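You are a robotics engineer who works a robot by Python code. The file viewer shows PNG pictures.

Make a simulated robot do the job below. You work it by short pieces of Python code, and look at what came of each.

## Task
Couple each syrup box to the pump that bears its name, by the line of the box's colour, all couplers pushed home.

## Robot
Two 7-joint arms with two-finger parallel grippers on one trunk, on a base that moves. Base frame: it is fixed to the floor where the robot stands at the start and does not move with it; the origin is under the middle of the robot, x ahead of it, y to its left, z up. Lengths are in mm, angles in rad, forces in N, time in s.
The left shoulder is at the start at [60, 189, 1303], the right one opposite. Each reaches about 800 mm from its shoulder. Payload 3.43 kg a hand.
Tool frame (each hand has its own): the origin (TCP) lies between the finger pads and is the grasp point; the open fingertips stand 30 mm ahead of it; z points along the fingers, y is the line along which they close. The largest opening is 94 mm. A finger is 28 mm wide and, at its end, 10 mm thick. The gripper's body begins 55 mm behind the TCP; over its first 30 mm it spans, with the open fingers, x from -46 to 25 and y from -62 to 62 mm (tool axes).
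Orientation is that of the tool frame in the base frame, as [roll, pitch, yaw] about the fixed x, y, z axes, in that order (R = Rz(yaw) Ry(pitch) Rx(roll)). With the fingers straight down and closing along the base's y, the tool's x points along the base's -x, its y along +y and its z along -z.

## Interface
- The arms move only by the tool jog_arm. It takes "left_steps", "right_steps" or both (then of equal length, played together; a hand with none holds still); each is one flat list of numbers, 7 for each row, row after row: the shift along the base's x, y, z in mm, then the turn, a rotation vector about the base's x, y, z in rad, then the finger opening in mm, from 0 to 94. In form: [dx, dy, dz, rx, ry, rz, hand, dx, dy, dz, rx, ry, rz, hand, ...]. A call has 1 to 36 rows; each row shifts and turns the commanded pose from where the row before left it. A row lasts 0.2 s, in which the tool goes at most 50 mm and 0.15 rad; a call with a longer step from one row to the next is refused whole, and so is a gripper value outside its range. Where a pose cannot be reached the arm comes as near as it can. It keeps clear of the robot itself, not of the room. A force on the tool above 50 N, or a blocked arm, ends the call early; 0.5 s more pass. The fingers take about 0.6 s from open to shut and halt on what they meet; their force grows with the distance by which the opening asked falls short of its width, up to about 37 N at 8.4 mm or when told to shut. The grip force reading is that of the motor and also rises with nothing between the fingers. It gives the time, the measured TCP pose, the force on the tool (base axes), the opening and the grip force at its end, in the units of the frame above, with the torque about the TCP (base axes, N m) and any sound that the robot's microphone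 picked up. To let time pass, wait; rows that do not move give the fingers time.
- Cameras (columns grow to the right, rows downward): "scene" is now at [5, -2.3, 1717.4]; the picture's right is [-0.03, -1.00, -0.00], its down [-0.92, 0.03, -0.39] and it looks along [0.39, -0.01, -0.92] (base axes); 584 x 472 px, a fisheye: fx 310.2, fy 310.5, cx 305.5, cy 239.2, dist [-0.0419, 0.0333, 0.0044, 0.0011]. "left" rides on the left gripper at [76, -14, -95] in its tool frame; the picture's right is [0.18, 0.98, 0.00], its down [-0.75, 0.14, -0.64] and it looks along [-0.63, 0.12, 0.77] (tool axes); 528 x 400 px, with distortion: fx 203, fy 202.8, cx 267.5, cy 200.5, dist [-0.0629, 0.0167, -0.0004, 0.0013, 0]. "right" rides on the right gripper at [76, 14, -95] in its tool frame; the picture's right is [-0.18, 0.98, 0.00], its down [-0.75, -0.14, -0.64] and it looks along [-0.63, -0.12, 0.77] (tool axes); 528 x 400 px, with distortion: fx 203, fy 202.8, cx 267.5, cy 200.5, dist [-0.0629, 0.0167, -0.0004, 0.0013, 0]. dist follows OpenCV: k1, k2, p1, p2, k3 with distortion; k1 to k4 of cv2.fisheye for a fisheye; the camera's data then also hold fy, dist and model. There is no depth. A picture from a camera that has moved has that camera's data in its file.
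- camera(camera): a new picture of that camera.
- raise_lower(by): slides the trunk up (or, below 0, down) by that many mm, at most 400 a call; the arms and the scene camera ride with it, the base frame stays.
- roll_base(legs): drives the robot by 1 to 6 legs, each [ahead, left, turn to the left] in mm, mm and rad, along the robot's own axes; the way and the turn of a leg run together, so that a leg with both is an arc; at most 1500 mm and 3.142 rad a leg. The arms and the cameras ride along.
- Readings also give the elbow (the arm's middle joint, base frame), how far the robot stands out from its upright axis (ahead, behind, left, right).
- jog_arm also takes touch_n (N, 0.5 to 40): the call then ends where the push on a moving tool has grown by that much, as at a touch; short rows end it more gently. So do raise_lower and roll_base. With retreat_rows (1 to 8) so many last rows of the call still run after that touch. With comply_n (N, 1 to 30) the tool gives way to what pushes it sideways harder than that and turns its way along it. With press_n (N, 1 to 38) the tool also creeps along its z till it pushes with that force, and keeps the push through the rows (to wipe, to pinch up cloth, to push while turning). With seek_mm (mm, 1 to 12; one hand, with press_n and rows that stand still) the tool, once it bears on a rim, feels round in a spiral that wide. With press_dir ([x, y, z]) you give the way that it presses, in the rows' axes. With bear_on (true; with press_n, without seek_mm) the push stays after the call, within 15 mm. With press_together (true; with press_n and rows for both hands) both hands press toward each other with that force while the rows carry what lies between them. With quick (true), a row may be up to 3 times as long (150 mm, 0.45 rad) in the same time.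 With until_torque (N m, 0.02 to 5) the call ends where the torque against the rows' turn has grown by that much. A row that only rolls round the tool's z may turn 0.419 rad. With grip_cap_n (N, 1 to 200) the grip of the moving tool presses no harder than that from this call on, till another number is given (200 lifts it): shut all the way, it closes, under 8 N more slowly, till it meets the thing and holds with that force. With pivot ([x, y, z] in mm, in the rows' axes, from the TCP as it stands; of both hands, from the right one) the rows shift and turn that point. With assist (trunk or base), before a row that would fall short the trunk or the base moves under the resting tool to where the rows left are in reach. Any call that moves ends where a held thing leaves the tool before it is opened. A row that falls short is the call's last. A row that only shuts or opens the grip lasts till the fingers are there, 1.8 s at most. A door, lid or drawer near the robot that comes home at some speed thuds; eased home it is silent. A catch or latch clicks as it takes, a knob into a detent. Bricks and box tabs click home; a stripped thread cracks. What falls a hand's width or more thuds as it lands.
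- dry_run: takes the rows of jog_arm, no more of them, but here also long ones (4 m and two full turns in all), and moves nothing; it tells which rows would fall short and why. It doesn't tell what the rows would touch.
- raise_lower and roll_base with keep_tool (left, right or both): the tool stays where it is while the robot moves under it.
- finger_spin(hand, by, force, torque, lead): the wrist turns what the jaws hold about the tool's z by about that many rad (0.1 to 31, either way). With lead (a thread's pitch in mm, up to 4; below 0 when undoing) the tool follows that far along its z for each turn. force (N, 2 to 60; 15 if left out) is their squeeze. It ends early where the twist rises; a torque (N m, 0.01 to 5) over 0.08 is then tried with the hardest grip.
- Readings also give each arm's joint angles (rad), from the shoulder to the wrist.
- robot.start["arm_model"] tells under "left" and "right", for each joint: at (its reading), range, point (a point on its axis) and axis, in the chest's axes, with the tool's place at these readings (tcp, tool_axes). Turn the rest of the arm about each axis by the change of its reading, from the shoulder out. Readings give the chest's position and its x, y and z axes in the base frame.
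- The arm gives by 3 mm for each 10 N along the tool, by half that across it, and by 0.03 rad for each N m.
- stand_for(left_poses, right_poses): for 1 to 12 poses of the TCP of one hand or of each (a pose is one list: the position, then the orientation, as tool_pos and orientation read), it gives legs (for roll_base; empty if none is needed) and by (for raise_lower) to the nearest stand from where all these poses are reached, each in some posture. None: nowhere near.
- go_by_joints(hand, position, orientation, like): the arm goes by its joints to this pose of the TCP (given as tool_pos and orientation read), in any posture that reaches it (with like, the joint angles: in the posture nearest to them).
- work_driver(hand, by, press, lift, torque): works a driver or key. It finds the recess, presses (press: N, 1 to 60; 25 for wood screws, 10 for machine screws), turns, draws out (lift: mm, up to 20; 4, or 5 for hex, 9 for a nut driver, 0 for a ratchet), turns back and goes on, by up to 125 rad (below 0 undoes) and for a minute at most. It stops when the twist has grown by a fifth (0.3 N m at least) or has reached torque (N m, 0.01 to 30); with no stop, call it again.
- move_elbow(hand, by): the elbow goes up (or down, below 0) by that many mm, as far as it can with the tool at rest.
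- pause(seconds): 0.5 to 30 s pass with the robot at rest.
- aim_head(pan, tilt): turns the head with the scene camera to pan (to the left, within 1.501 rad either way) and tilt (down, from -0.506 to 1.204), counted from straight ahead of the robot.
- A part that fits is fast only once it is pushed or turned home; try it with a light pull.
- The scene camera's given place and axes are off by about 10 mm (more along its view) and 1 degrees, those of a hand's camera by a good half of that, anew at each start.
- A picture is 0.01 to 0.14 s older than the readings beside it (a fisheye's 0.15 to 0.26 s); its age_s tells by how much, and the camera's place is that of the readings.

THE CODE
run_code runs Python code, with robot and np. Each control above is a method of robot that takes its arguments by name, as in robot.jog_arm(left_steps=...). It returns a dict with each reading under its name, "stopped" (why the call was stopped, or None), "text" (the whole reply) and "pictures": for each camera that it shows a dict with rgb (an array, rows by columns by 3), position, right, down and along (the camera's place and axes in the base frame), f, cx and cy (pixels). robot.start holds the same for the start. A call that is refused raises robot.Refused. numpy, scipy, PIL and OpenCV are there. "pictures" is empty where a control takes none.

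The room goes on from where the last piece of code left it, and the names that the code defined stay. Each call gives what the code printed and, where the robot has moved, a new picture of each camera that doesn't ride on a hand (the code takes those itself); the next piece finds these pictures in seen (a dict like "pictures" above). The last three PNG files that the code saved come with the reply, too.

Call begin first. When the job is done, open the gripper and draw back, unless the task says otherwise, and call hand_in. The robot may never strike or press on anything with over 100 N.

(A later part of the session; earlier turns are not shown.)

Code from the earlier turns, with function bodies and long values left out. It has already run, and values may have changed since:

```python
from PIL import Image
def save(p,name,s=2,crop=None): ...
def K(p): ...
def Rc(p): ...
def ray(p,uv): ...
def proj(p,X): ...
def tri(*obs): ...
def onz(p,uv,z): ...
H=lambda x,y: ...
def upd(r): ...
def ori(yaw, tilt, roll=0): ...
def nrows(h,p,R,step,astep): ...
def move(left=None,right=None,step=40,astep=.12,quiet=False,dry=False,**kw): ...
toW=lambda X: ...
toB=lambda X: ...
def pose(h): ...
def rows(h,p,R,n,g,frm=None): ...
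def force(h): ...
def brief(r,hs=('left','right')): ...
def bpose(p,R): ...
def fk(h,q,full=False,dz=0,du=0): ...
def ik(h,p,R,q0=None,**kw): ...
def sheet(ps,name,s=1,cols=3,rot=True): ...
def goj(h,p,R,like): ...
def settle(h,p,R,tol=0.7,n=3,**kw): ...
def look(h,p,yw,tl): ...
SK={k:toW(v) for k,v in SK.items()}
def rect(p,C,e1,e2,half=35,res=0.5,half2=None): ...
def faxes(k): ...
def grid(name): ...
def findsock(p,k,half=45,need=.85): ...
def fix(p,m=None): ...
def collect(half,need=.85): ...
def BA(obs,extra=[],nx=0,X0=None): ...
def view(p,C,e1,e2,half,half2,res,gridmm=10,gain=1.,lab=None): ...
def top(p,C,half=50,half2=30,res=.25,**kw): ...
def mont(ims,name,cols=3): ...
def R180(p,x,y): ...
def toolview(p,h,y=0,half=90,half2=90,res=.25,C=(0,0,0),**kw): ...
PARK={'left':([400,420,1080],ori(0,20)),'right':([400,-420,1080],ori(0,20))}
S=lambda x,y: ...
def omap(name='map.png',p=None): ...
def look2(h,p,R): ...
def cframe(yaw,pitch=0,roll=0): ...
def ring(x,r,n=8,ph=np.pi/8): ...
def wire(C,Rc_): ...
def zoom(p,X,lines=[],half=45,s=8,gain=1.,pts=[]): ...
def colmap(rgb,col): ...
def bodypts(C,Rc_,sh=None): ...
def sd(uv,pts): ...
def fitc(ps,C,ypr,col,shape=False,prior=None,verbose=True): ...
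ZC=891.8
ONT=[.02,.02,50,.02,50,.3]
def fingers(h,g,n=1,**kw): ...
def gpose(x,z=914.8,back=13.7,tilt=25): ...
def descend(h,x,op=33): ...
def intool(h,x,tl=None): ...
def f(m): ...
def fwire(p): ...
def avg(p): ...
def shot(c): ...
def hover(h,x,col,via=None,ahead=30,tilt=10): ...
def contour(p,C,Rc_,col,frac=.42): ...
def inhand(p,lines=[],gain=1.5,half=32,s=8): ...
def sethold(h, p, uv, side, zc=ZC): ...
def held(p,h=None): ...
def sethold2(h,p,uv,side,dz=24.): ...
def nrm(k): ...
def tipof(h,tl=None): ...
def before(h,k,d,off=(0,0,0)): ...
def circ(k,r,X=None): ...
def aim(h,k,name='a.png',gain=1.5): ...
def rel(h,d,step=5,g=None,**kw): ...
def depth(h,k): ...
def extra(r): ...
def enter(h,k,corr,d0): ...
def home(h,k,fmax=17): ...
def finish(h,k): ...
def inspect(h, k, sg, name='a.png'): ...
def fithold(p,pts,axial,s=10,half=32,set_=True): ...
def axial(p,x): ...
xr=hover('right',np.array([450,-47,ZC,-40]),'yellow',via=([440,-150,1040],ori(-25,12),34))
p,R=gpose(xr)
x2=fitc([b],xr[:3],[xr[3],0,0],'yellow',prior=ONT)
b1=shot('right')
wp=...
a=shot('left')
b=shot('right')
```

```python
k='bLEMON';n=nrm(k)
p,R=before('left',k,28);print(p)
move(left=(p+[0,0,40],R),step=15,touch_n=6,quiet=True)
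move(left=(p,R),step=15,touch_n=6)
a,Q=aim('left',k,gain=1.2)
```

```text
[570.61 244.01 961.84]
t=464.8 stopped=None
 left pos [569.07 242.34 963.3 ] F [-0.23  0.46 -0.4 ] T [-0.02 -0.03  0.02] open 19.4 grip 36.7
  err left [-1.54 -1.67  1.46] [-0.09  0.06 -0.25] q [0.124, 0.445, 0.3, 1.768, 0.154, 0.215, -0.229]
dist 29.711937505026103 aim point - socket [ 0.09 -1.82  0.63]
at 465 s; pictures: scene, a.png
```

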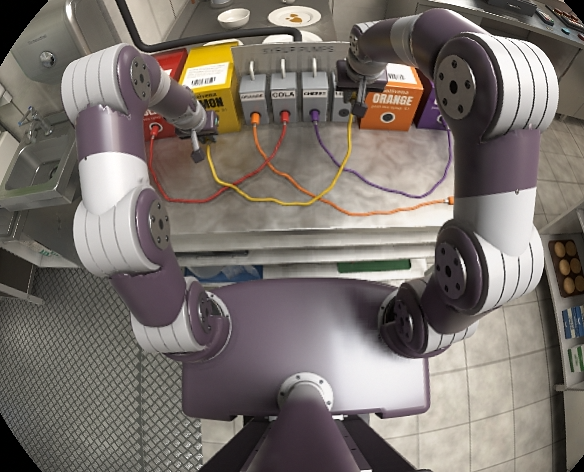

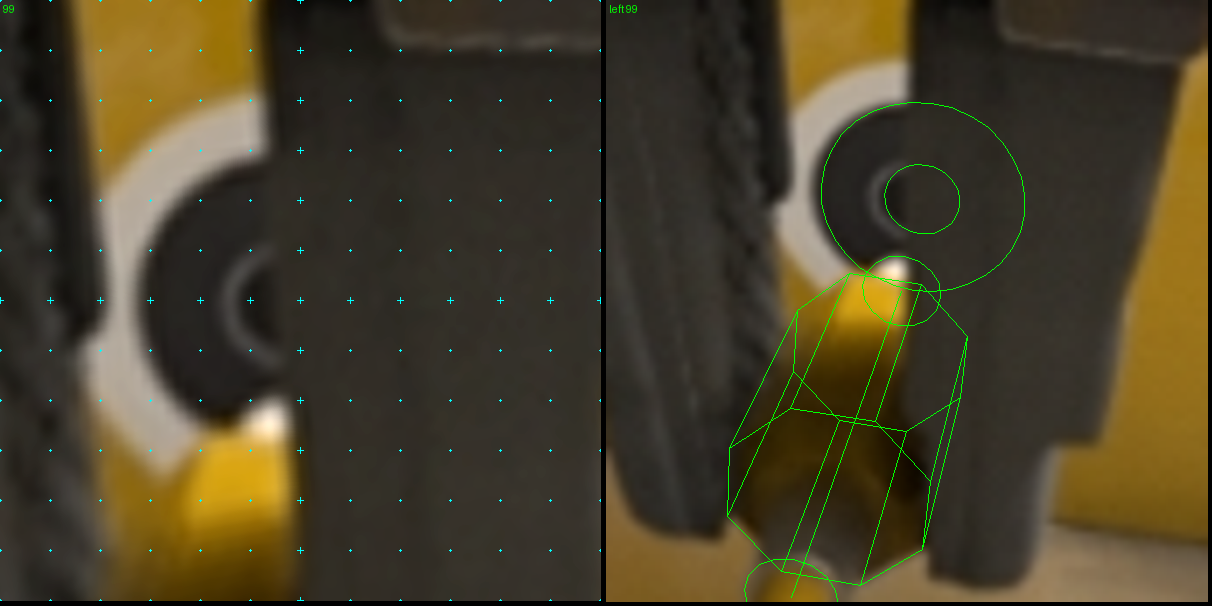

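```python
d=enter('left',k,(2.9,-.6),29.7)
if d and d>3.5:
    s_=home('left',k);print('snap',s_)
    if s_ and finish('left',k):
        move(left=([570,345,1020],ori(-35,15),94),quiet=True);upd(robot.pause(seconds=.5));a=shot('left')
        mont([top(a,SK[k],half=40,half2=50,res=.16,gain=1.2),Image.fromarray(a['rgb']).rotate(180).resize((825,625))],'b.png',2)
        move(left=PARK['left']+(60,),quiet=True)
        k='pLEMON';n=nrm(k)
        p,R=before('right',k,28);print(p)
        move(right=(p+[0,0,40],R),step=15,touch_n=6,quiet=True)
        move(right=(p,R),step=15,touch_n=6)
        b,Q=aim('right',k)
```

```text
t=466.7 stopped=None
 left pos [593.08 245.46 959.9 ] F [-0.26 -0.17 -0.6 ] T [ 0.   -0.04  0.02] open 19.4 grip 37.4
depth -5.6 side [-0.01  0.2  -2.09]
t=470.0 stopped=stopped in row 12 (left hand): the force on the tool changed by as much as was asked; the commanded pose now lies on the row's line, as far along as the tool got
 left pos [607.79 246.2  961.3 ] F [-2.87  0.68  0.9 ] T [ 0.01 -0.02  0.06] open 19.4 grip 37.0
  >> stopped in row 12 (left hand): the force on the tool changed by as much as was asked; the commanded pose now lies on the row's line, as far along as the tool got
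depth 9.0 side [-0.03  0.6  -0.91]
t=470.6 stopped=None
 left pos [607.69 246.58 961.1 ] F [-4.69  0.5   0.9 ] T [-0.02  0.11 -0.01] open 19.4 grip 37.0
depth 9.0 side [-0.03  0.58 -1.06]
t=471.3 stopped=None
 left pos [608.72 247.38 961.2 ] F [-7.95 -0.47  1.8 ] T [0.01 0.11 0.  ] open 19.4 grip 36.4
depth 10.0 side [-0.06  1.37 -1.1 ]
t=471.9 stopped=None
 left pos [608.24 246.83 961.3 ] F [-11.09   0.03   2.8 ] T [0.01 0.15 0.06] open 19.4 grip 36.7
depth 9.5 side [-0.04  0.85 -1.  ]
t=472.5 stopped=None
 left pos [608.75 246.87 961.4 ] F [-12.62  -0.79   3.6 ] T [0.02 0.17 0.03] open 19.4 grip 37.1
depth 9.9 side [-0.04  0.86 -0.95]
t=473.2 stopped=None
 left pos [614.2 247.4 960.6] F [-10.69   0.86   2.8 ] T [0.05 0.13 0.06] open 19.4 grip 36.9
  heard: snap
  >> heard: snap
depth 15.4 side [-0.05  1.04 -1.7 ]
t=473.8 stopped=None
 left pos [614.44 247.25 960.6 ] F [-13.23   0.7    2.9 ] T [0.03 0.11 0.16] open 19.4 grip 36.3
depth 15.7 side [-0.05  1.06 -1.7 ]
t=474.7 stopped=None
 left pos [614.51 247.38 960.8 ] F [-19.13  -0.47   3.3 ] T [0.04 0.17 0.08] open 19.4 grip 36.7
depth 15.6 side [-0.05  1.14 -1.69]
snap True
depth 15.6 side [-0.05  1.14 -1.69]
t=475.7 stopped=None
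 left pos [614.22 247.3  960.3 ] F [-5.46  1.85  1.6 ] T [0.04 0.   0.11] open 19.4 grip 36.5
t=476.6 stopped=None
 left pos [614.13 247.27 960.1 ] F [0.02 1.87 2.1 ] T [ 0.04 -0.05  0.07] open 19.4 grip 36.8
t=477.6 stopped=None
 left pos [614.16 247.9  960.7 ] F [2.2  1.83 1.  ] T [ 0.06 -0.17  0.09] open 19.4 grip 37.0
depth 15.8 side [-0.08  1.68 -0.96]
pull 2.726916972724776
t=478.9 stopped=None
 left pos [614.48 247.89 961.2 ] F [-6.53  1.98 -0.6 ] T [0.03 0.06 0.12] open 19.4 grip 37.7
depth 15.8 side [-0.08  1.65 -0.97]
t=479.6 stopped=None
 left pos [614.26 247.93 961.  ] F [-0.18  1.82  1.3 ] T [ 0.06 -0.03  0.07] open 19.4 grip 37.3
t=480.4 stopped=None
 left pos [613.25 247.45 960.5 ] F [ 0.38  0.52 -0.1 ] T [-0.02  0.   -0.02] open 40.0 grip 0.0
t=482.0 stopped=None
 left pos [ 586.99  245.39 1017.  ] F [-0.77 -0.21  0.3 ] T [ 0.01 -0.02  0.01] open 40.0 grip 0.0
[ 587.49 -116.03  958.38]
t=492.1 stopped=None
 right pos [ 587.47 -116.11  957.7 ] F [-0.39 -0.1  -0.4 ] T [ 0.03 -0.01 -0.03] open 19.4 grip 37.3
  err right [-0.03 -0.08 -0.68] [ 0.   -0.15 -0.05] q [-0.171, 0.361, 0.557, 1.532, -0.255, 0.251, 0.387]
dist 27.067334577829 aim point - socket [-0.01  0.39  0.21]
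at 493 s; pictures: scene, b.png, a.png
```

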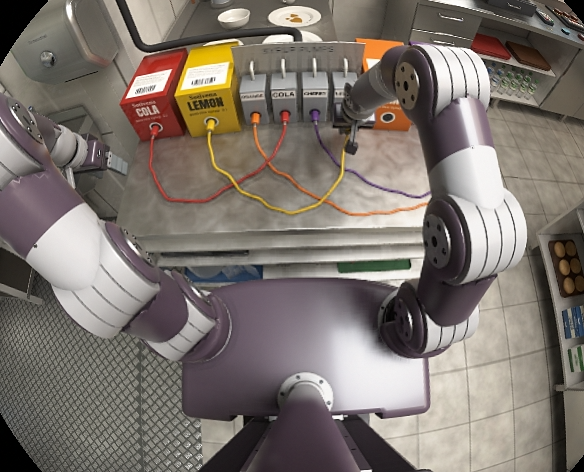

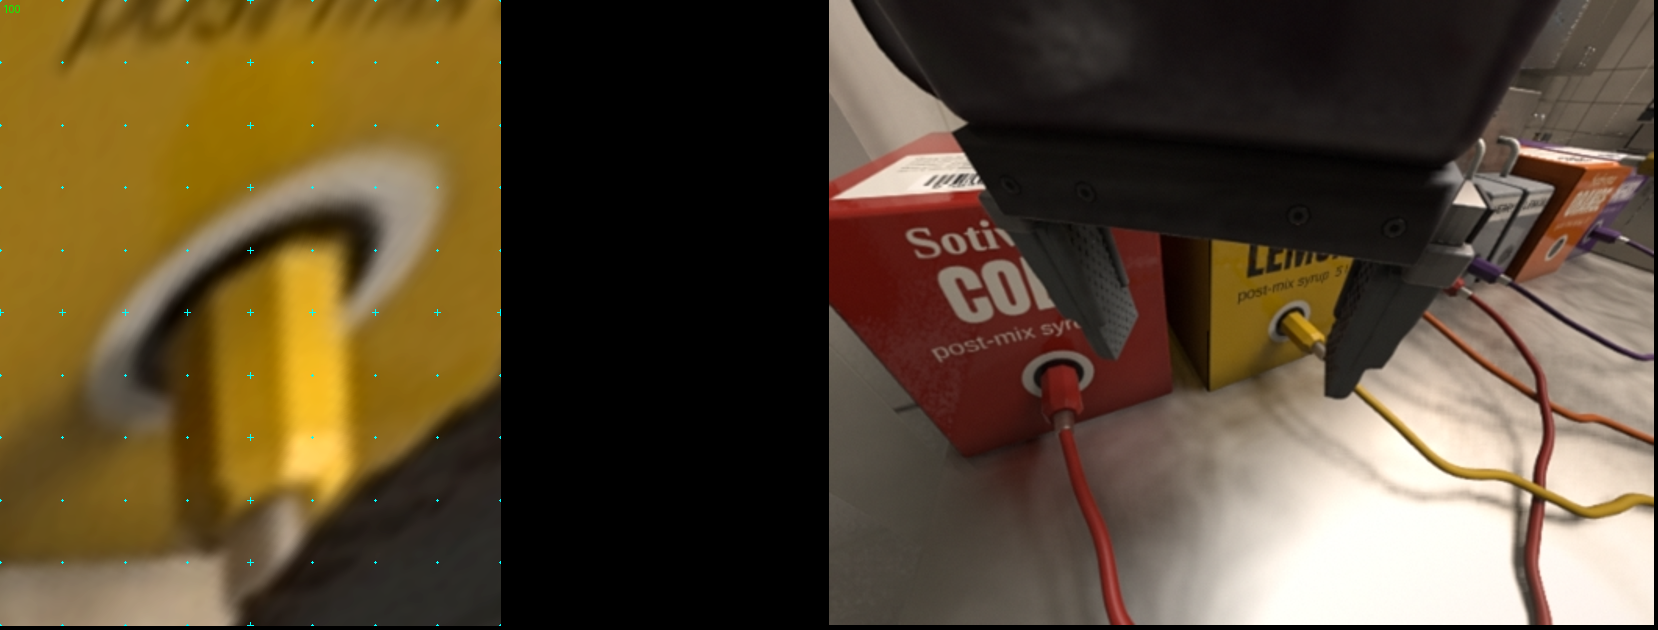

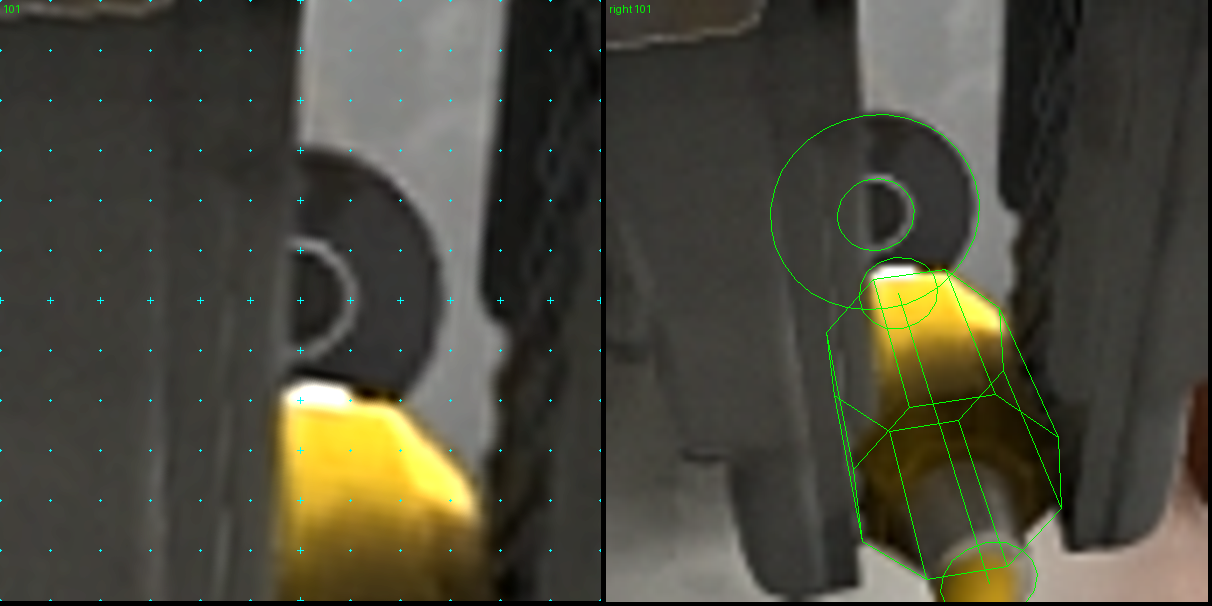

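```python
d=enter('right',k,(0,.8),27.1)
if d and d>3.5:
    s_=home('right',k);print('snap',s_)
    if s_ and finish('right',k):
        move(right=([580,-210,1020],ori(35,15),94),quiet=True);upd(robot.pause(seconds=.5));a=shot('right')
        mont([top(a,SK[k],half=40,half2=50,res=.16,gain=1.2),Image.fromarray(a['rgb']).rotate(180).resize((825,625))],'b.png',2)
        move(right=PARK['right']+(60,),quiet=True);c=omap()
```

```text
t=494.0 stopped=None
 right pos [ 607.4  -114.39  958.8 ] F [-0.41 -0.42 -0.1 ] T [0.02 0.01 0.01] open 19.4 grip 37.0
depth -8.0 side [-0.03  1.11  0.54]
t=496.3 stopped=stopped in row 9 (right hand): the force on the tool changed by as much as was asked; the commanded pose now lies on the row's line, as far along as the tool got
 right pos [ 618.28 -115.2   960.1 ] F [-2.25 -1.64  2.4 ] T [-0.01 -0.08 -0.06] open 19.4 grip 37.6
  >> stopped in row 9 (right hand): the force on the tool changed by as much as was asked; the commanded pose now lies on the row's line, as far along as the tool got
depth 2.9 side [ 0.01 -0.42  1.93]
at 496 s; pictures: scene
```

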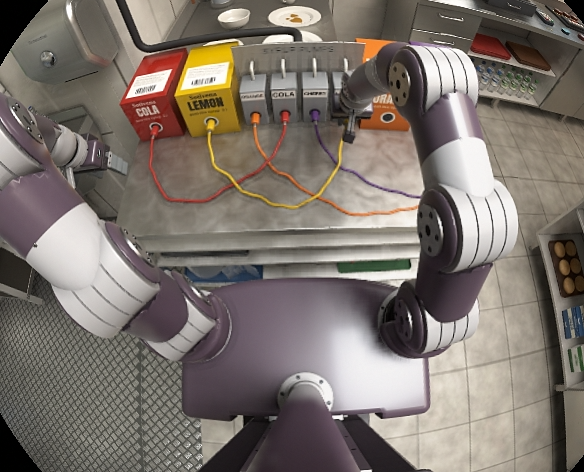

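```python
rel('right',n*.5+[0,-.5,1.0],step=1)
for i in range(3):
    r=rel('right',n*2,step=1,touch_n=10);extra(r);d=depth('right',k)
    if r['stopped']: break
```

```text
t=497.0 stopped=None
 right pos [ 618.32 -115.71  960.3 ] F [-2.36 -0.84  1.9 ] T [-0.06 -0.05 -0.05] open 19.4 grip 37.0
t=497.6 stopped=None
 right pos [ 618.41 -115.68  960.4 ] F [-4.27 -1.45  0.3 ] T [-0.05  0.05 -0.05] open 19.4 grip 36.8
depth 2.9 side [ 0.01 -0.51  2.  ]
t=498.5 stopped=None
 right pos [ 620.19 -117.28  960.3 ] F [-4.51 -1.31  0.6 ] T [-0.04  0.07 -0.02] open 19.4 grip 37.3
depth 4.7 side [ 0.05 -2.06  1.99]
t=499.1 stopped=None
 right pos [ 622.09 -116.67  960.2 ] F [-4.53 -1.63 -0.5 ] T [-0.01  0.07 -0.05] open 19.4 grip 37.0
depth 6.6 side [ 0.04 -1.5   1.8 ]
at 499 s; pictures: scene
```

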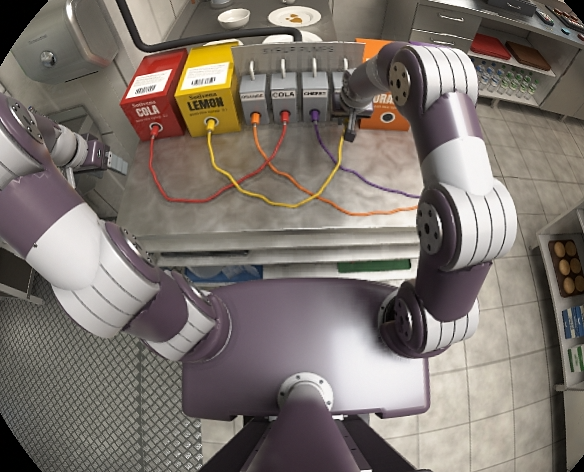

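```python
s_=home('right',k);print('snap',s_)
if s_ and finish('right',k):
    move(right=([580,-210,1020],ori(35,15),94),quiet=True);upd(robot.pause(seconds=.5));a=shot('right')
    mont([top(a,SK[k],half=40,half2=50,res=.16,gain=1.2),Image.fromarray(a['rgb']).rotate(180).resize((825,625))],'b.png',2)
    move(right=PARK['right']+(60,),quiet=True);c=omap()
```

```text
t=499.8 stopped=None
 right pos [ 621.94 -116.5   960.2 ] F [-6.92 -1.23  1.  ] T [-0.01  0.12 -0.04] open 19.4 grip 36.3
depth 6.4 side [ 0.03 -1.37  1.71]
t=500.4 stopped=None
 right pos [ 624.01 -115.32  960.6 ] F [-10.05  -2.69   1.7 ] T [-0.1   0.17 -0.14] open 19.4 grip 37.0
depth 8.4 side [ 0.01 -0.33  1.97]
t=501.2 stopped=None
 right pos [ 624.02 -116.15  960.4 ] F [-11.27  -3.54   1.7 ] T [-0.08  0.2  -0.15] open 19.4 grip 37.2
depth 8.3 side [ 0.03 -1.04  1.63]
t=501.9 stopped=None
 right pos [ 624.53 -116.12  960.5 ] F [-14.5   -3.06   2.  ] T [-0.06  0.23 -0.13] open 19.4 grip 36.5
depth 8.8 side [ 0.03 -1.07  1.68]
t=502.6 stopped=None
 right pos [ 628.5  -115.47  960.8 ] F [-11.77  -2.84   2.  ] T [-0.08  0.19 -0.12] open 19.4 grip 37.6
  heard: snap
  >> heard: snap
depth 12.8 side [ 0.01 -0.52  1.93]
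t=503.2 stopped=None
 right pos [ 628.57 -115.34  960.9 ] F [-16.45  -4.3    2.  ] T [-0.08  0.25 -0.25] open 19.4 grip 37.3
depth 12.7 side [ 0.01 -0.49  1.85]
t=503.8 stopped=None
 right pos [ 628.67 -115.32  961.  ] F [-20.76  -4.42   1.5 ] T [-0.13  0.25 -0.2 ] open 19.4 grip 37.1
depth 12.9 side [ 0.01 -0.46  1.99]
snap True
depth 12.9 side [ 0.01 -0.46  1.99]
t=504.9 stopped=None
 right pos [ 628.26 -115.33  960.5 ] F [-5.   -2.99  3.1 ] T [-0.09 -0.04 -0.09] open 19.4 grip 37.3
t=505.9 stopped=None
 right pos [ 628.26 -115.33  960.4 ] F [-2.87 -3.98  0.7 ] T [-0.06 -0.05 -0.14] open 19.4 grip 37.3
t=506.9 stopped=None
 right pos [ 628.26 -115.33  960.3 ] F [-1.84 -3.18  0.7 ] T [-0.06 -0.05 -0.13] open 19.4 grip 36.8
t=508.0 stopped=None
 right pos [ 628.68 -116.14  960.  ] F [ 3.18 -6.08 -0.2 ] T [-0.17 -0.03 -0.29] open 19.4 grip 37.4
t=509.2 stopped=None
 right pos [ 628.66 -116.05  960.  ] F [ 6.28 -7.22 -2.  ] T [-0.19 -0.06 -0.27] open 19.4 grip 36.6
depth 13.3 side [ 0.03 -1.33  1.93]
pull 2.1586287581344803
t=510.2 stopped=None
 right pos [ 628.87 -116.09  960.4 ] F [-3.92 -4.67  0.7 ] T [-0.13  0.1  -0.24] open 19.4 grip 36.6
depth 13.3 side [ 0.03 -1.24  1.95]
t=510.7 stopped=None
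 right pos [ 628.87 -116.09  960.3 ] F [-1.62 -6.33 -0.4 ] T [-0.11  0.04 -0.22] open 19.4 grip 36.8
t=511.6 stopped=None
 right pos [ 626.89 -113.72  959.  ] F [-0.33 -0.3  -0.2 ] T [-0.01  0.02  0.02] open 40.1 grip 0.0
t=513.3 stopped=None
 right pos [ 602.31 -114.31 1017.9 ] F [-0.27  0.24 -0.5 ] T [ 0.   -0.01 -0.01] open 40.1 grip 0.1
at 517 s; pictures: scene, b.png, map.png
```

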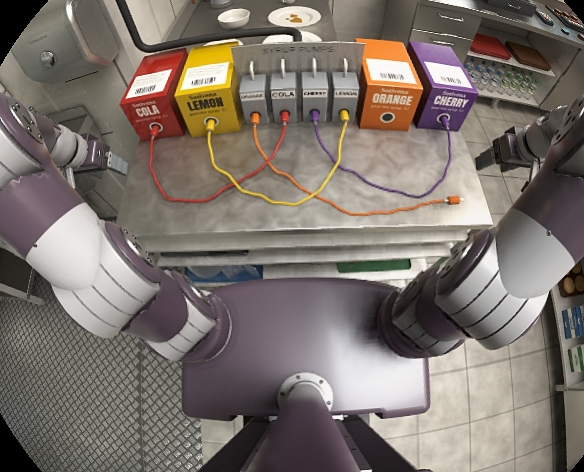

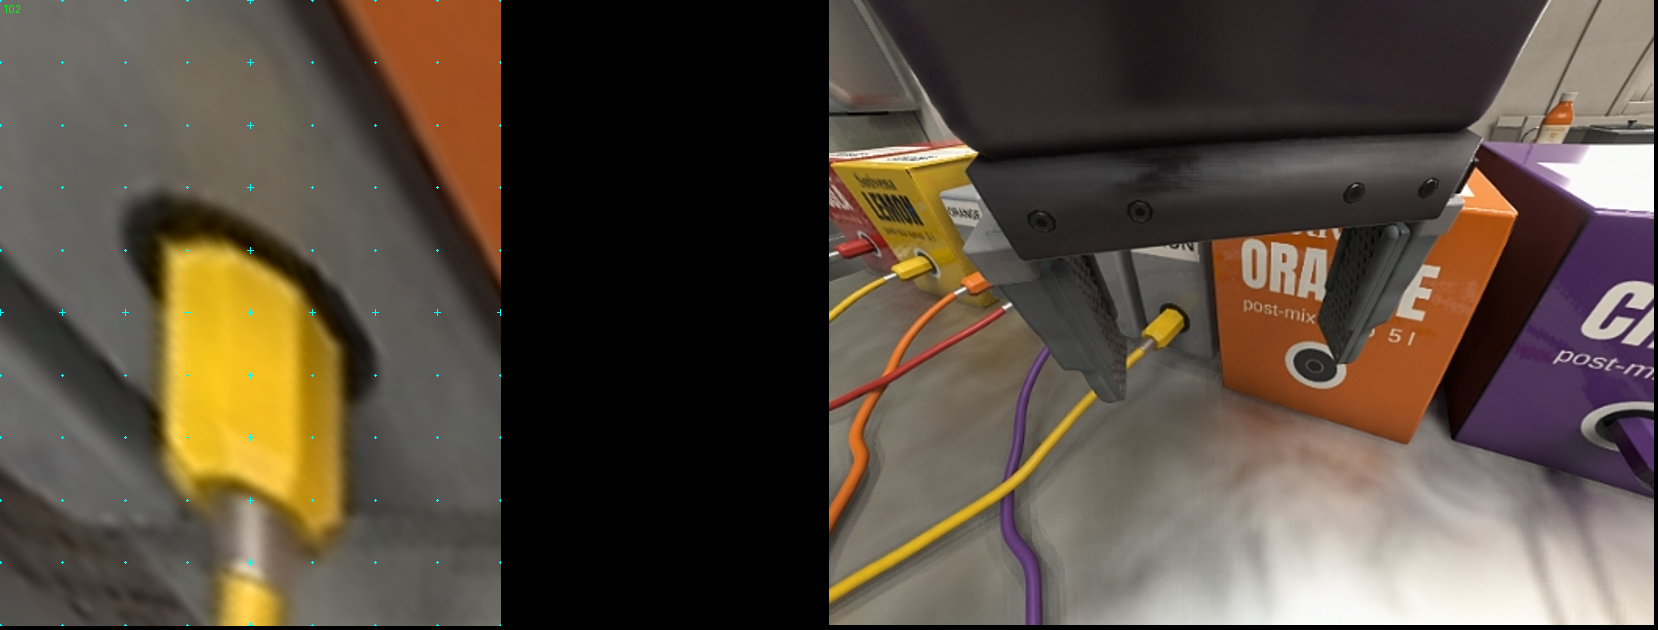

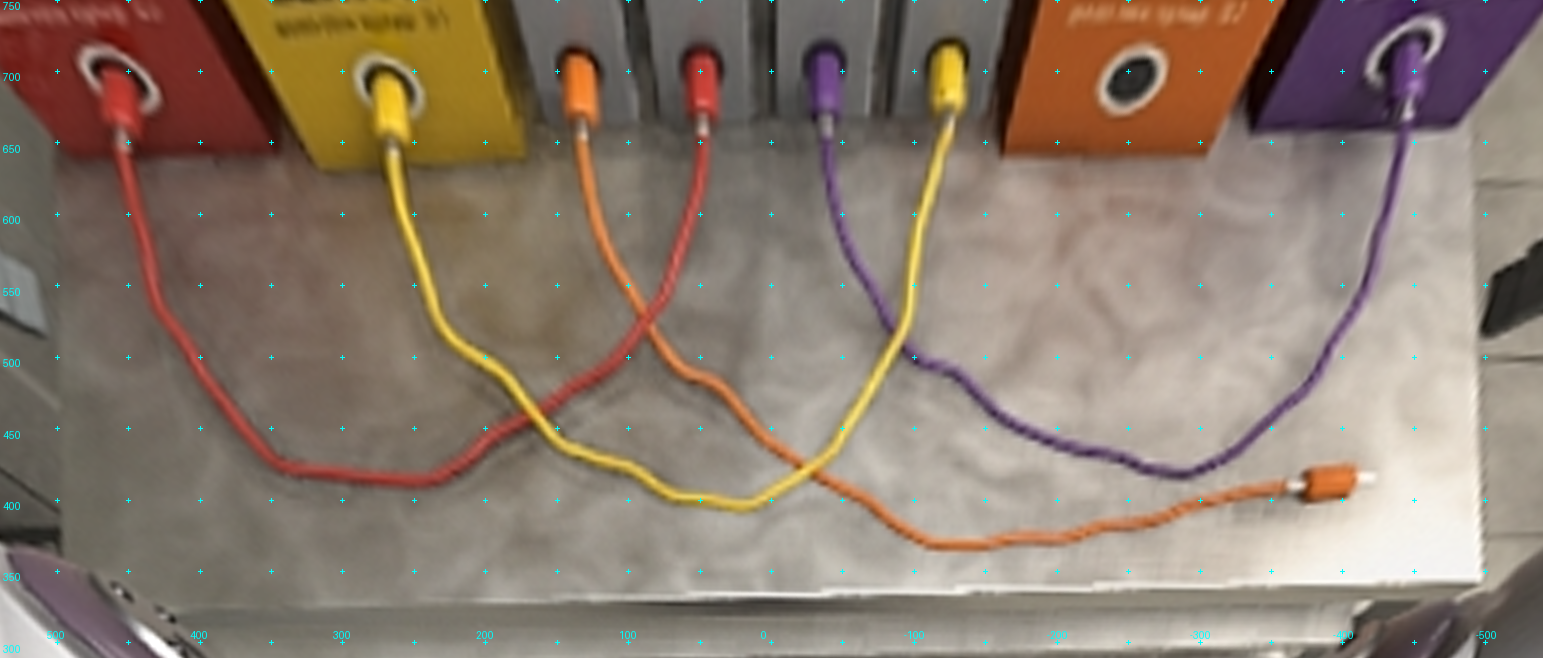

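```python
xr=hover('right',np.array([413,-391,ZC,-84]),'orange',via=([410,-420,1030],ori(-40,10),34))
Image.open('a.png').save('b.png')
p,R=gpose(xr)
if 'every row' in move(right=(p+[0,0,45],R,33),dry=True)['text']:
    move(right=(p+[0,0,45],R,33),quiet=True)
    b0=descend('right',xr)
    mont([inhand(b0,gain=1.3,s=10),Image.fromarray(b0['rgb']).rotate(180).resize((845,640))],'a.png',2)
```

```text
t=521.5 stopped=None
 right pos [ 419.14 -419.82  970.1 ] F [ 0.61  0.06 -0.3 ] T [0.   0.   0.03] open 34.0 grip 0.0
  err right [3.   1.01 0.1 ] [-0.05  0.2  -0.08] q [0.56, 0.218, 0.543, 1.689, -0.25, 0.6, 1.114]
orange [ 414.47 -388.49  891.8   -85.33   -0.     -0.46   16.     10.7     3.5     7.3 ] res [(104, 0.21)]
every row is in reach
t=526.8 stopped=None
 right pos [ 411.13 -376.    913.6 ] F [-0.32  0.02  0.9 ] T [ 0.02 -0.01 -0.01] open 32.8 grip 0.1
  err right [-2.22 -1.17 -1.2 ] [ 0.26 -0.11  0.03] q [0.325, 0.079, 0.929, 1.665, -0.97, 0.487, 2.046]
at 527 s; pictures: scene, b.png, a.png
```

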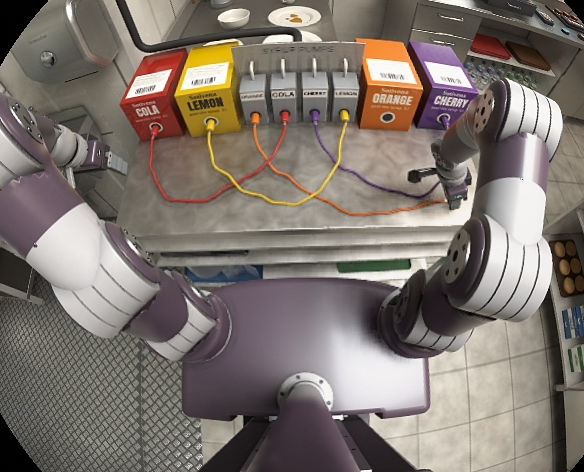

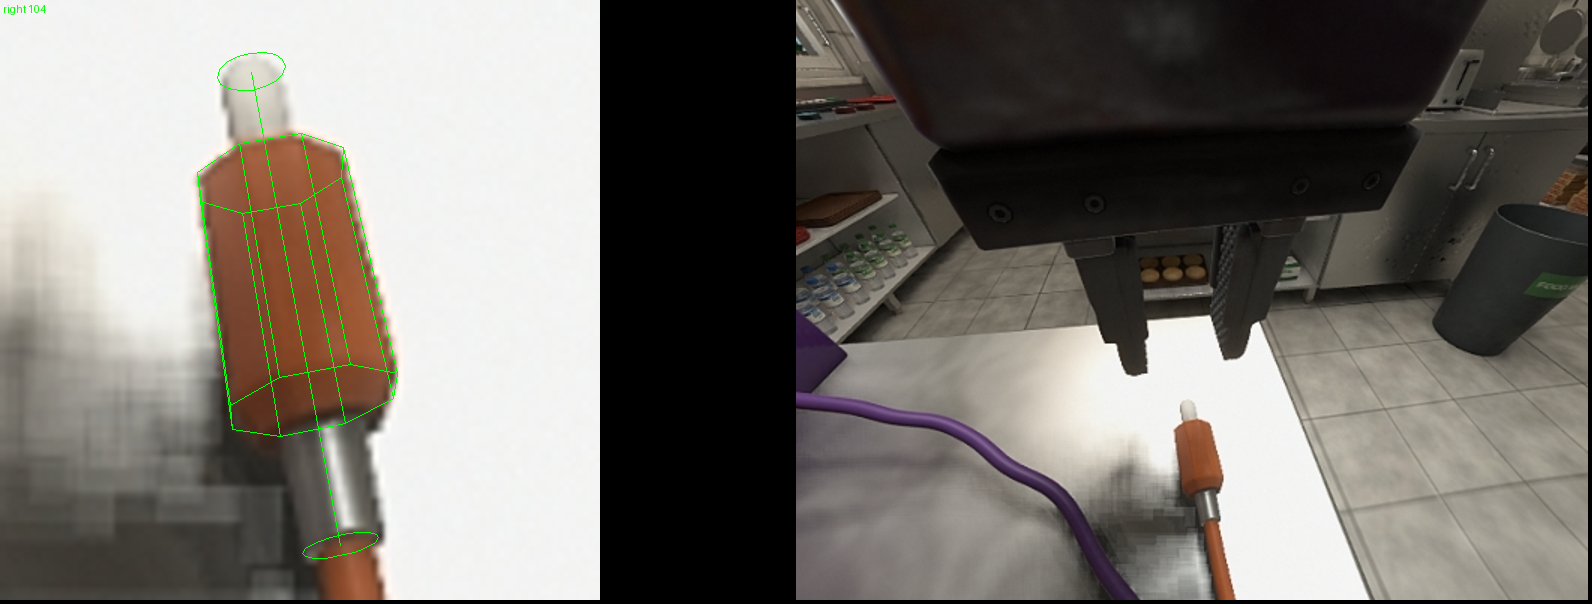

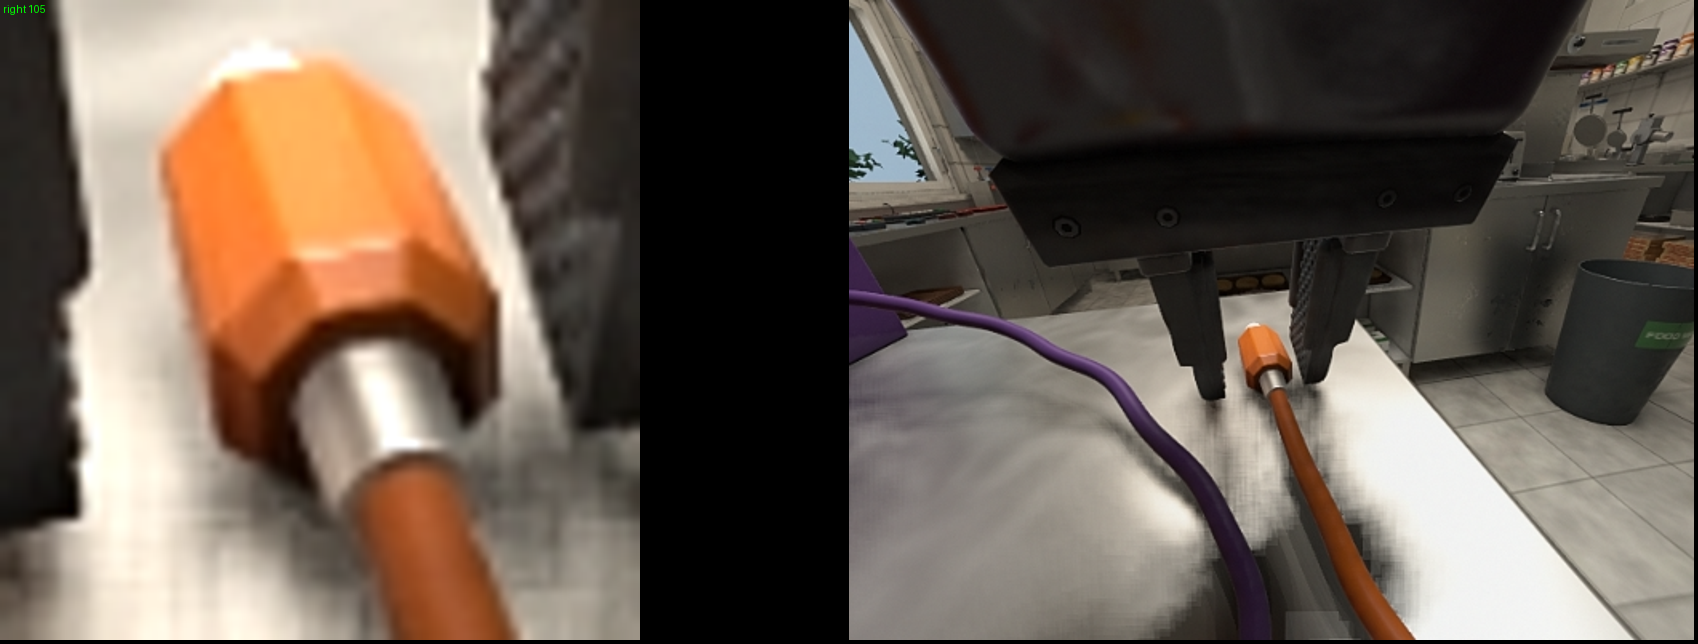

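```python
fingers('right',0);b1=shot('right');print('axial',axial(b1,xr),b1['tool'][0])
inhand(b1,gain=1.2,s=10).save('b.png')
move(right=([410,-350,1000],ori(-80,25)),step=12,touch_n=6)
move(right=([490,-300,1030],ori(-45,25)),step=12,astep=.07,touch_n=6)
move(right=([565,-236,1010],ori(0,25)),step=12,astep=.07,touch_n=6)
c=omap('a.png')
```

```text
t=528.0 stopped=None
 right pos [ 414.26 -374.96  915.  ] F [ 0.21 -2.33  2.  ] T [-0.02  0.   -0.02] open 19.3 grip 37.2
axial 13.954293223385585 [ 414.79 -374.46  915.04]
t=532.8 stopped=None
 right pos [ 411.85 -349.72 1000.1 ] F [0.25 1.   0.5 ] T [-0.01 -0.01 -0.01] open 19.3 grip 36.8
  err right [1.85 0.28 0.1 ] [0.   0.08 0.1 ] q [0.253, -0.08, 0.719, 1.836, -0.735, 0.611, 1.747]
t=537.1 stopped=None
 right pos [ 489.71 -300.29 1028.5 ] F [-0.19 -0.46 -0.6 ] T [-0.01 -0.01 -0.01] open 19.3 grip 37.1
  err right [-0.29 -0.29 -1.5 ] [0.27 0.   0.12] q [0.155, 0.016, 0.555, 1.806, -0.574, 0.471, 1.112]
t=541.6 stopped=None
 right pos [ 563.5  -234.13 1011.2 ] F [-0.3   0.33  0.4 ] T [-0.02  0.   -0.01] open 19.4 grip 36.9
  err right [-1.5   1.87  1.2 ] [ 0.08 -0.32 -0.01] q [0.124, 0.262, 0.398, 1.723, 0.162, 0.325, -0.26]
at 542 s; pictures: scene, b.png, a.png
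```

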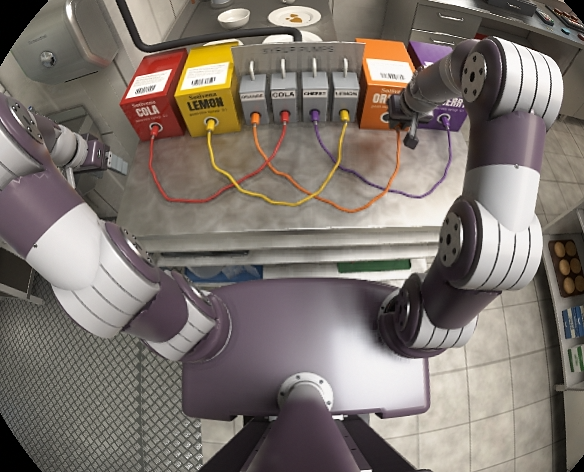

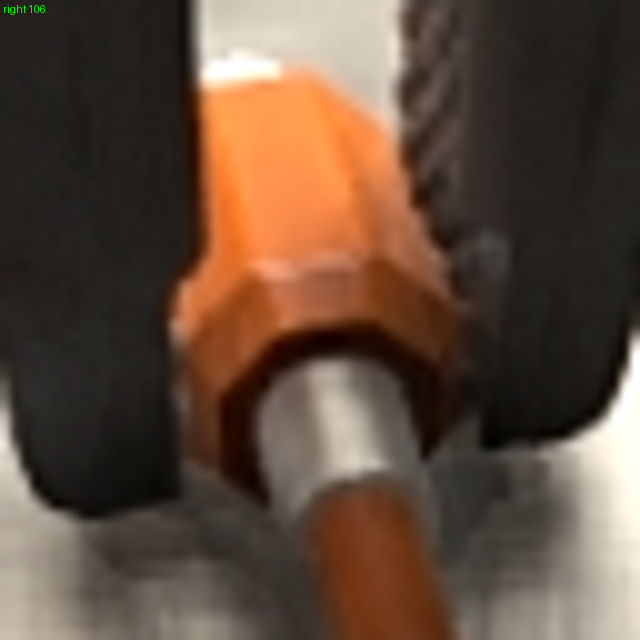

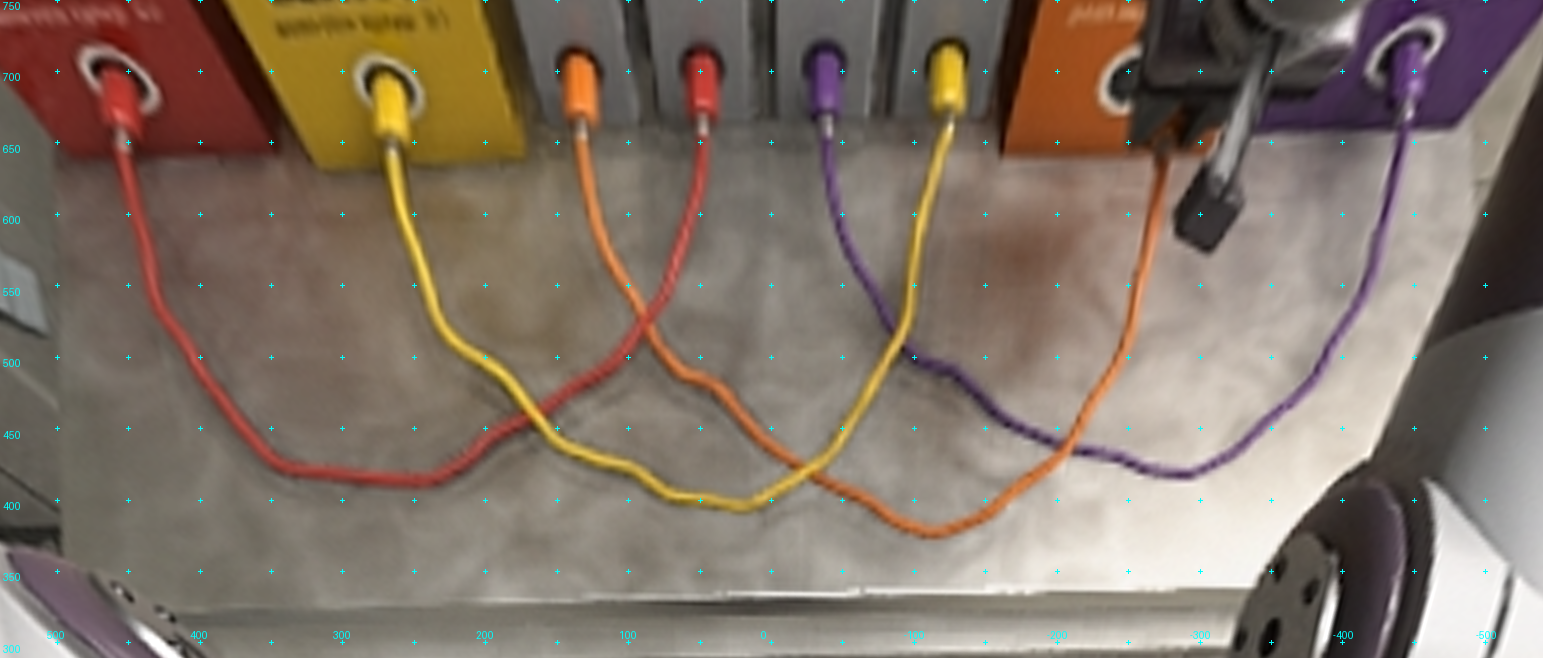

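```python
fithold(b1,{'fr':(312,68),'rl':(260,268),'rr':(372,256),'j':(333,357),'rim':(362,472)},14)
k='bORANGE';n=nrm(k)
p,R=before('right',k,28,off=(0,0,1));print(p)
move(right=(p,R),step=10,touch_n=6)
b,Q=aim('right',k,gain=1.2)
```

```text
right 106 axial,side,up,pitch,yaw [ 13.94  -0.29 -25.82   1.43  -0.59] res [ 0.42  0.46  1.03 -1.74 -1.57 -0.32  0.63  0.56 -0.41  1.02 -0.04 -0.84]
[ 578.12 -236.31  961.8 ]
t=544.1 stopped=None
 right pos [ 578.65 -237.74  962.2 ] F [0.14 0.24 0.  ] T [-0.01 -0.02  0.01] open 19.3 grip 36.5
  err right [ 0.53 -1.43  0.4 ] [ 0.02  0.53 -0.52] q [0.127, 0.396, 0.433, 1.639, 0.192, 0.272, -0.302]
dist 27.40178155496857 aim point - socket [ 0.   -0.02  1.07]
at 545 s; pictures: scene, a.png
```

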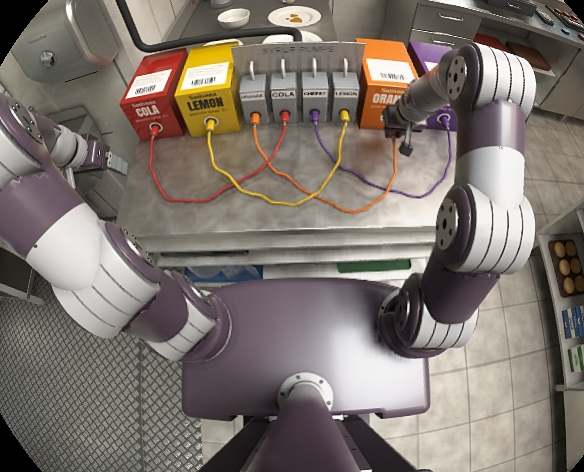

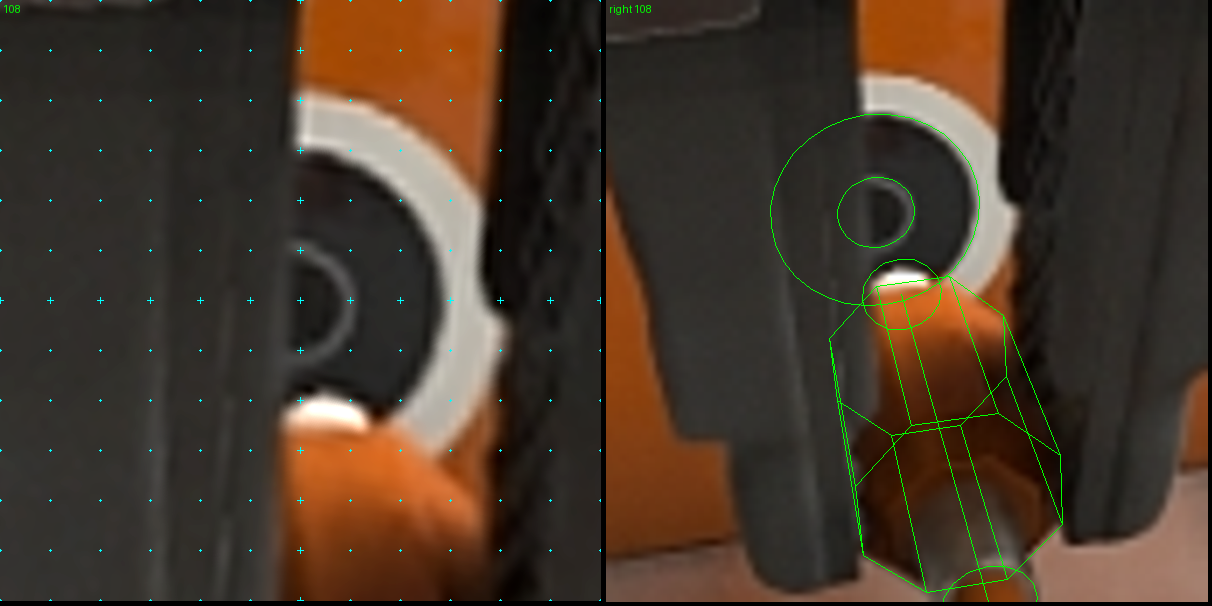

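```python
d=enter('right',k,(.4,.2),27.4)
if d and d>2.5:
    s_=home('right',k);print('snap',s_)
    if s_ and finish('right',k):
        move(right=([575,-335,1020],ori(35,15),94),quiet=True);upd(robot.pause(seconds=.5));a=shot('right')
        mont([top(a,SK[k],half=40,half2=50,res=.16,gain=1.2),Image.fromarray(a['rgb']).rotate(180).resize((825,625))],'b.png',2)
        move(right=PARK['right']+(94,),left=PARK['left']+(94,),quiet=True);c=omap()
```

```text
t=546.0 stopped=None
 right pos [ 599.81 -237.14  962.5 ] F [-0.11  0.8  -0.5 ] T [ 0.02  0.05 -0.02] open 19.3 grip 37.3
depth -6.6 side [ 0.01 -1.34  1.23]
t=549.2 stopped=stopped in row 12 (right hand): the force on the tool changed by as much as was asked; the commanded pose now lies on the row's line, as far along as the tool got
 right pos [ 613.24 -236.64  962.2 ] F [-3.07  0.63  0.2 ] T [0.07 0.01 0.03] open 19.3 grip 37.4
  >> stopped in row 12 (right hand): the force on the tool changed by as much as was asked; the commanded pose now lies on the row's line, as far along as the tool got
depth 6.8 side [ 0.   -0.43  0.84]
t=550.0 stopped=None
 right pos [ 613.59 -236.76  962.3 ] F [-6.09  1.47  0.  ] T [0.07 0.1  0.08] open 19.3 grip 37.0
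depth 7.1 side [ 0.   -0.62  0.86]
t=550.6 stopped=None
 right pos [ 614.24 -236.89  962.9 ] F [-8.11  1.66  0.6 ] T [0.   0.18 0.1 ] open 19.3 grip 37.2
depth 7.7 side [ 0.   -0.75  1.46]
t=551.4 stopped=None
 right pos [ 616.32 -236.54  963.5 ] F [-10.43   1.45   1.4 ] T [0.04 0.2  0.05] open 19.3 grip 36.9
depth 9.7 side [ 0.   -0.59  1.92]
t=552.1 stopped=None
 right pos [ 615.25 -236.    962.6 ] F [-13.44   0.33   0.5 ] T [0.05 0.29 0.03] open 19.3 grip 37.0
depth 8.6 side [ 0.   -0.    0.89]
t=553.0 stopped=None
 right pos [ 618.96 -236.35  963.  ] F [-13.21   1.01   0.4 ] T [0.03 0.21 0.03] open 19.3 grip 37.7
  heard: snap
  >> heard: snap
depth 12.3 side [ 0.   -0.37  1.33]
t=553.7 stopped=None
 right pos [ 619.43 -236.54  963.1 ] F [-16.09   3.25   0.2 ] T [0.03 0.31 0.08] open 19.3 grip 37.3
depth 12.7 side [ 0.   -0.34  1.3 ]
t=554.3 stopped=None
 right pos [ 619.55 -236.61  963.2 ] F [-18.21   3.82   0.2 ] T [0.1  0.31 0.07] open 19.3 grip 36.5
depth 12.8 side [ 0.   -0.46  1.31]
snap True
depth 12.8 side [ 0.   -0.46  1.31]
t=555.3 stopped=None
 right pos [ 619.21 -236.5   962.7 ] F [-6.46  1.69  0.4 ] T [0.03 0.09 0.01] open 19.3 grip 37.0
t=556.4 stopped=None
 right pos [ 619.18 -236.4   962.6 ] F [-2.86  1.41 -0.5 ] T [0.05 0.01 0.03] open 19.3 grip 36.9
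t=557.5 stopped=None
 right pos [ 619.09 -236.42  962.5 ] F [-1.68  1.62  0.6 ] T [ 0.04 -0.02  0.  ] open 19.3 grip 37.5
t=558.5 stopped=None
 right pos [ 618.94 -236.67  961.4 ] F [ 5.6   3.05 -4.2 ] T [ 0.06 -0.03  0.05] open 19.3 grip 36.9
depth 12.7 side [ 0.   -0.55  0.36]
pull 5.2184694624334
t=559.8 stopped=None
 right pos [ 619.19 -236.81  961.7 ] F [-7.83  4.11 -0.7 ] T [0.06 0.08 0.11] open 19.3 grip 37.0
depth 12.7 side [ 0.   -0.79  0.26]
t=560.5 stopped=None
 right pos [ 619.16 -236.71  961.6 ] F [-4.25  1.97 -0.4 ] T [0.07 0.03 0.03] open 19.3 grip 36.7
t=561.5 stopped=None
 right pos [ 618.65 -237.89  962.6 ] F [0.29 0.08 0.3 ] T [0.03 0.02 0.  ] open 39.8 grip 0.0
t=563.1 stopped=None
 right pos [ 593.8 -237.5 1019. ] F [-0.27  0.24  0.2 ] T [-0.01 -0.02 -0.01] open 39.8 grip 0.1
at 567 s; pictures: scene, b.png, map.png
```

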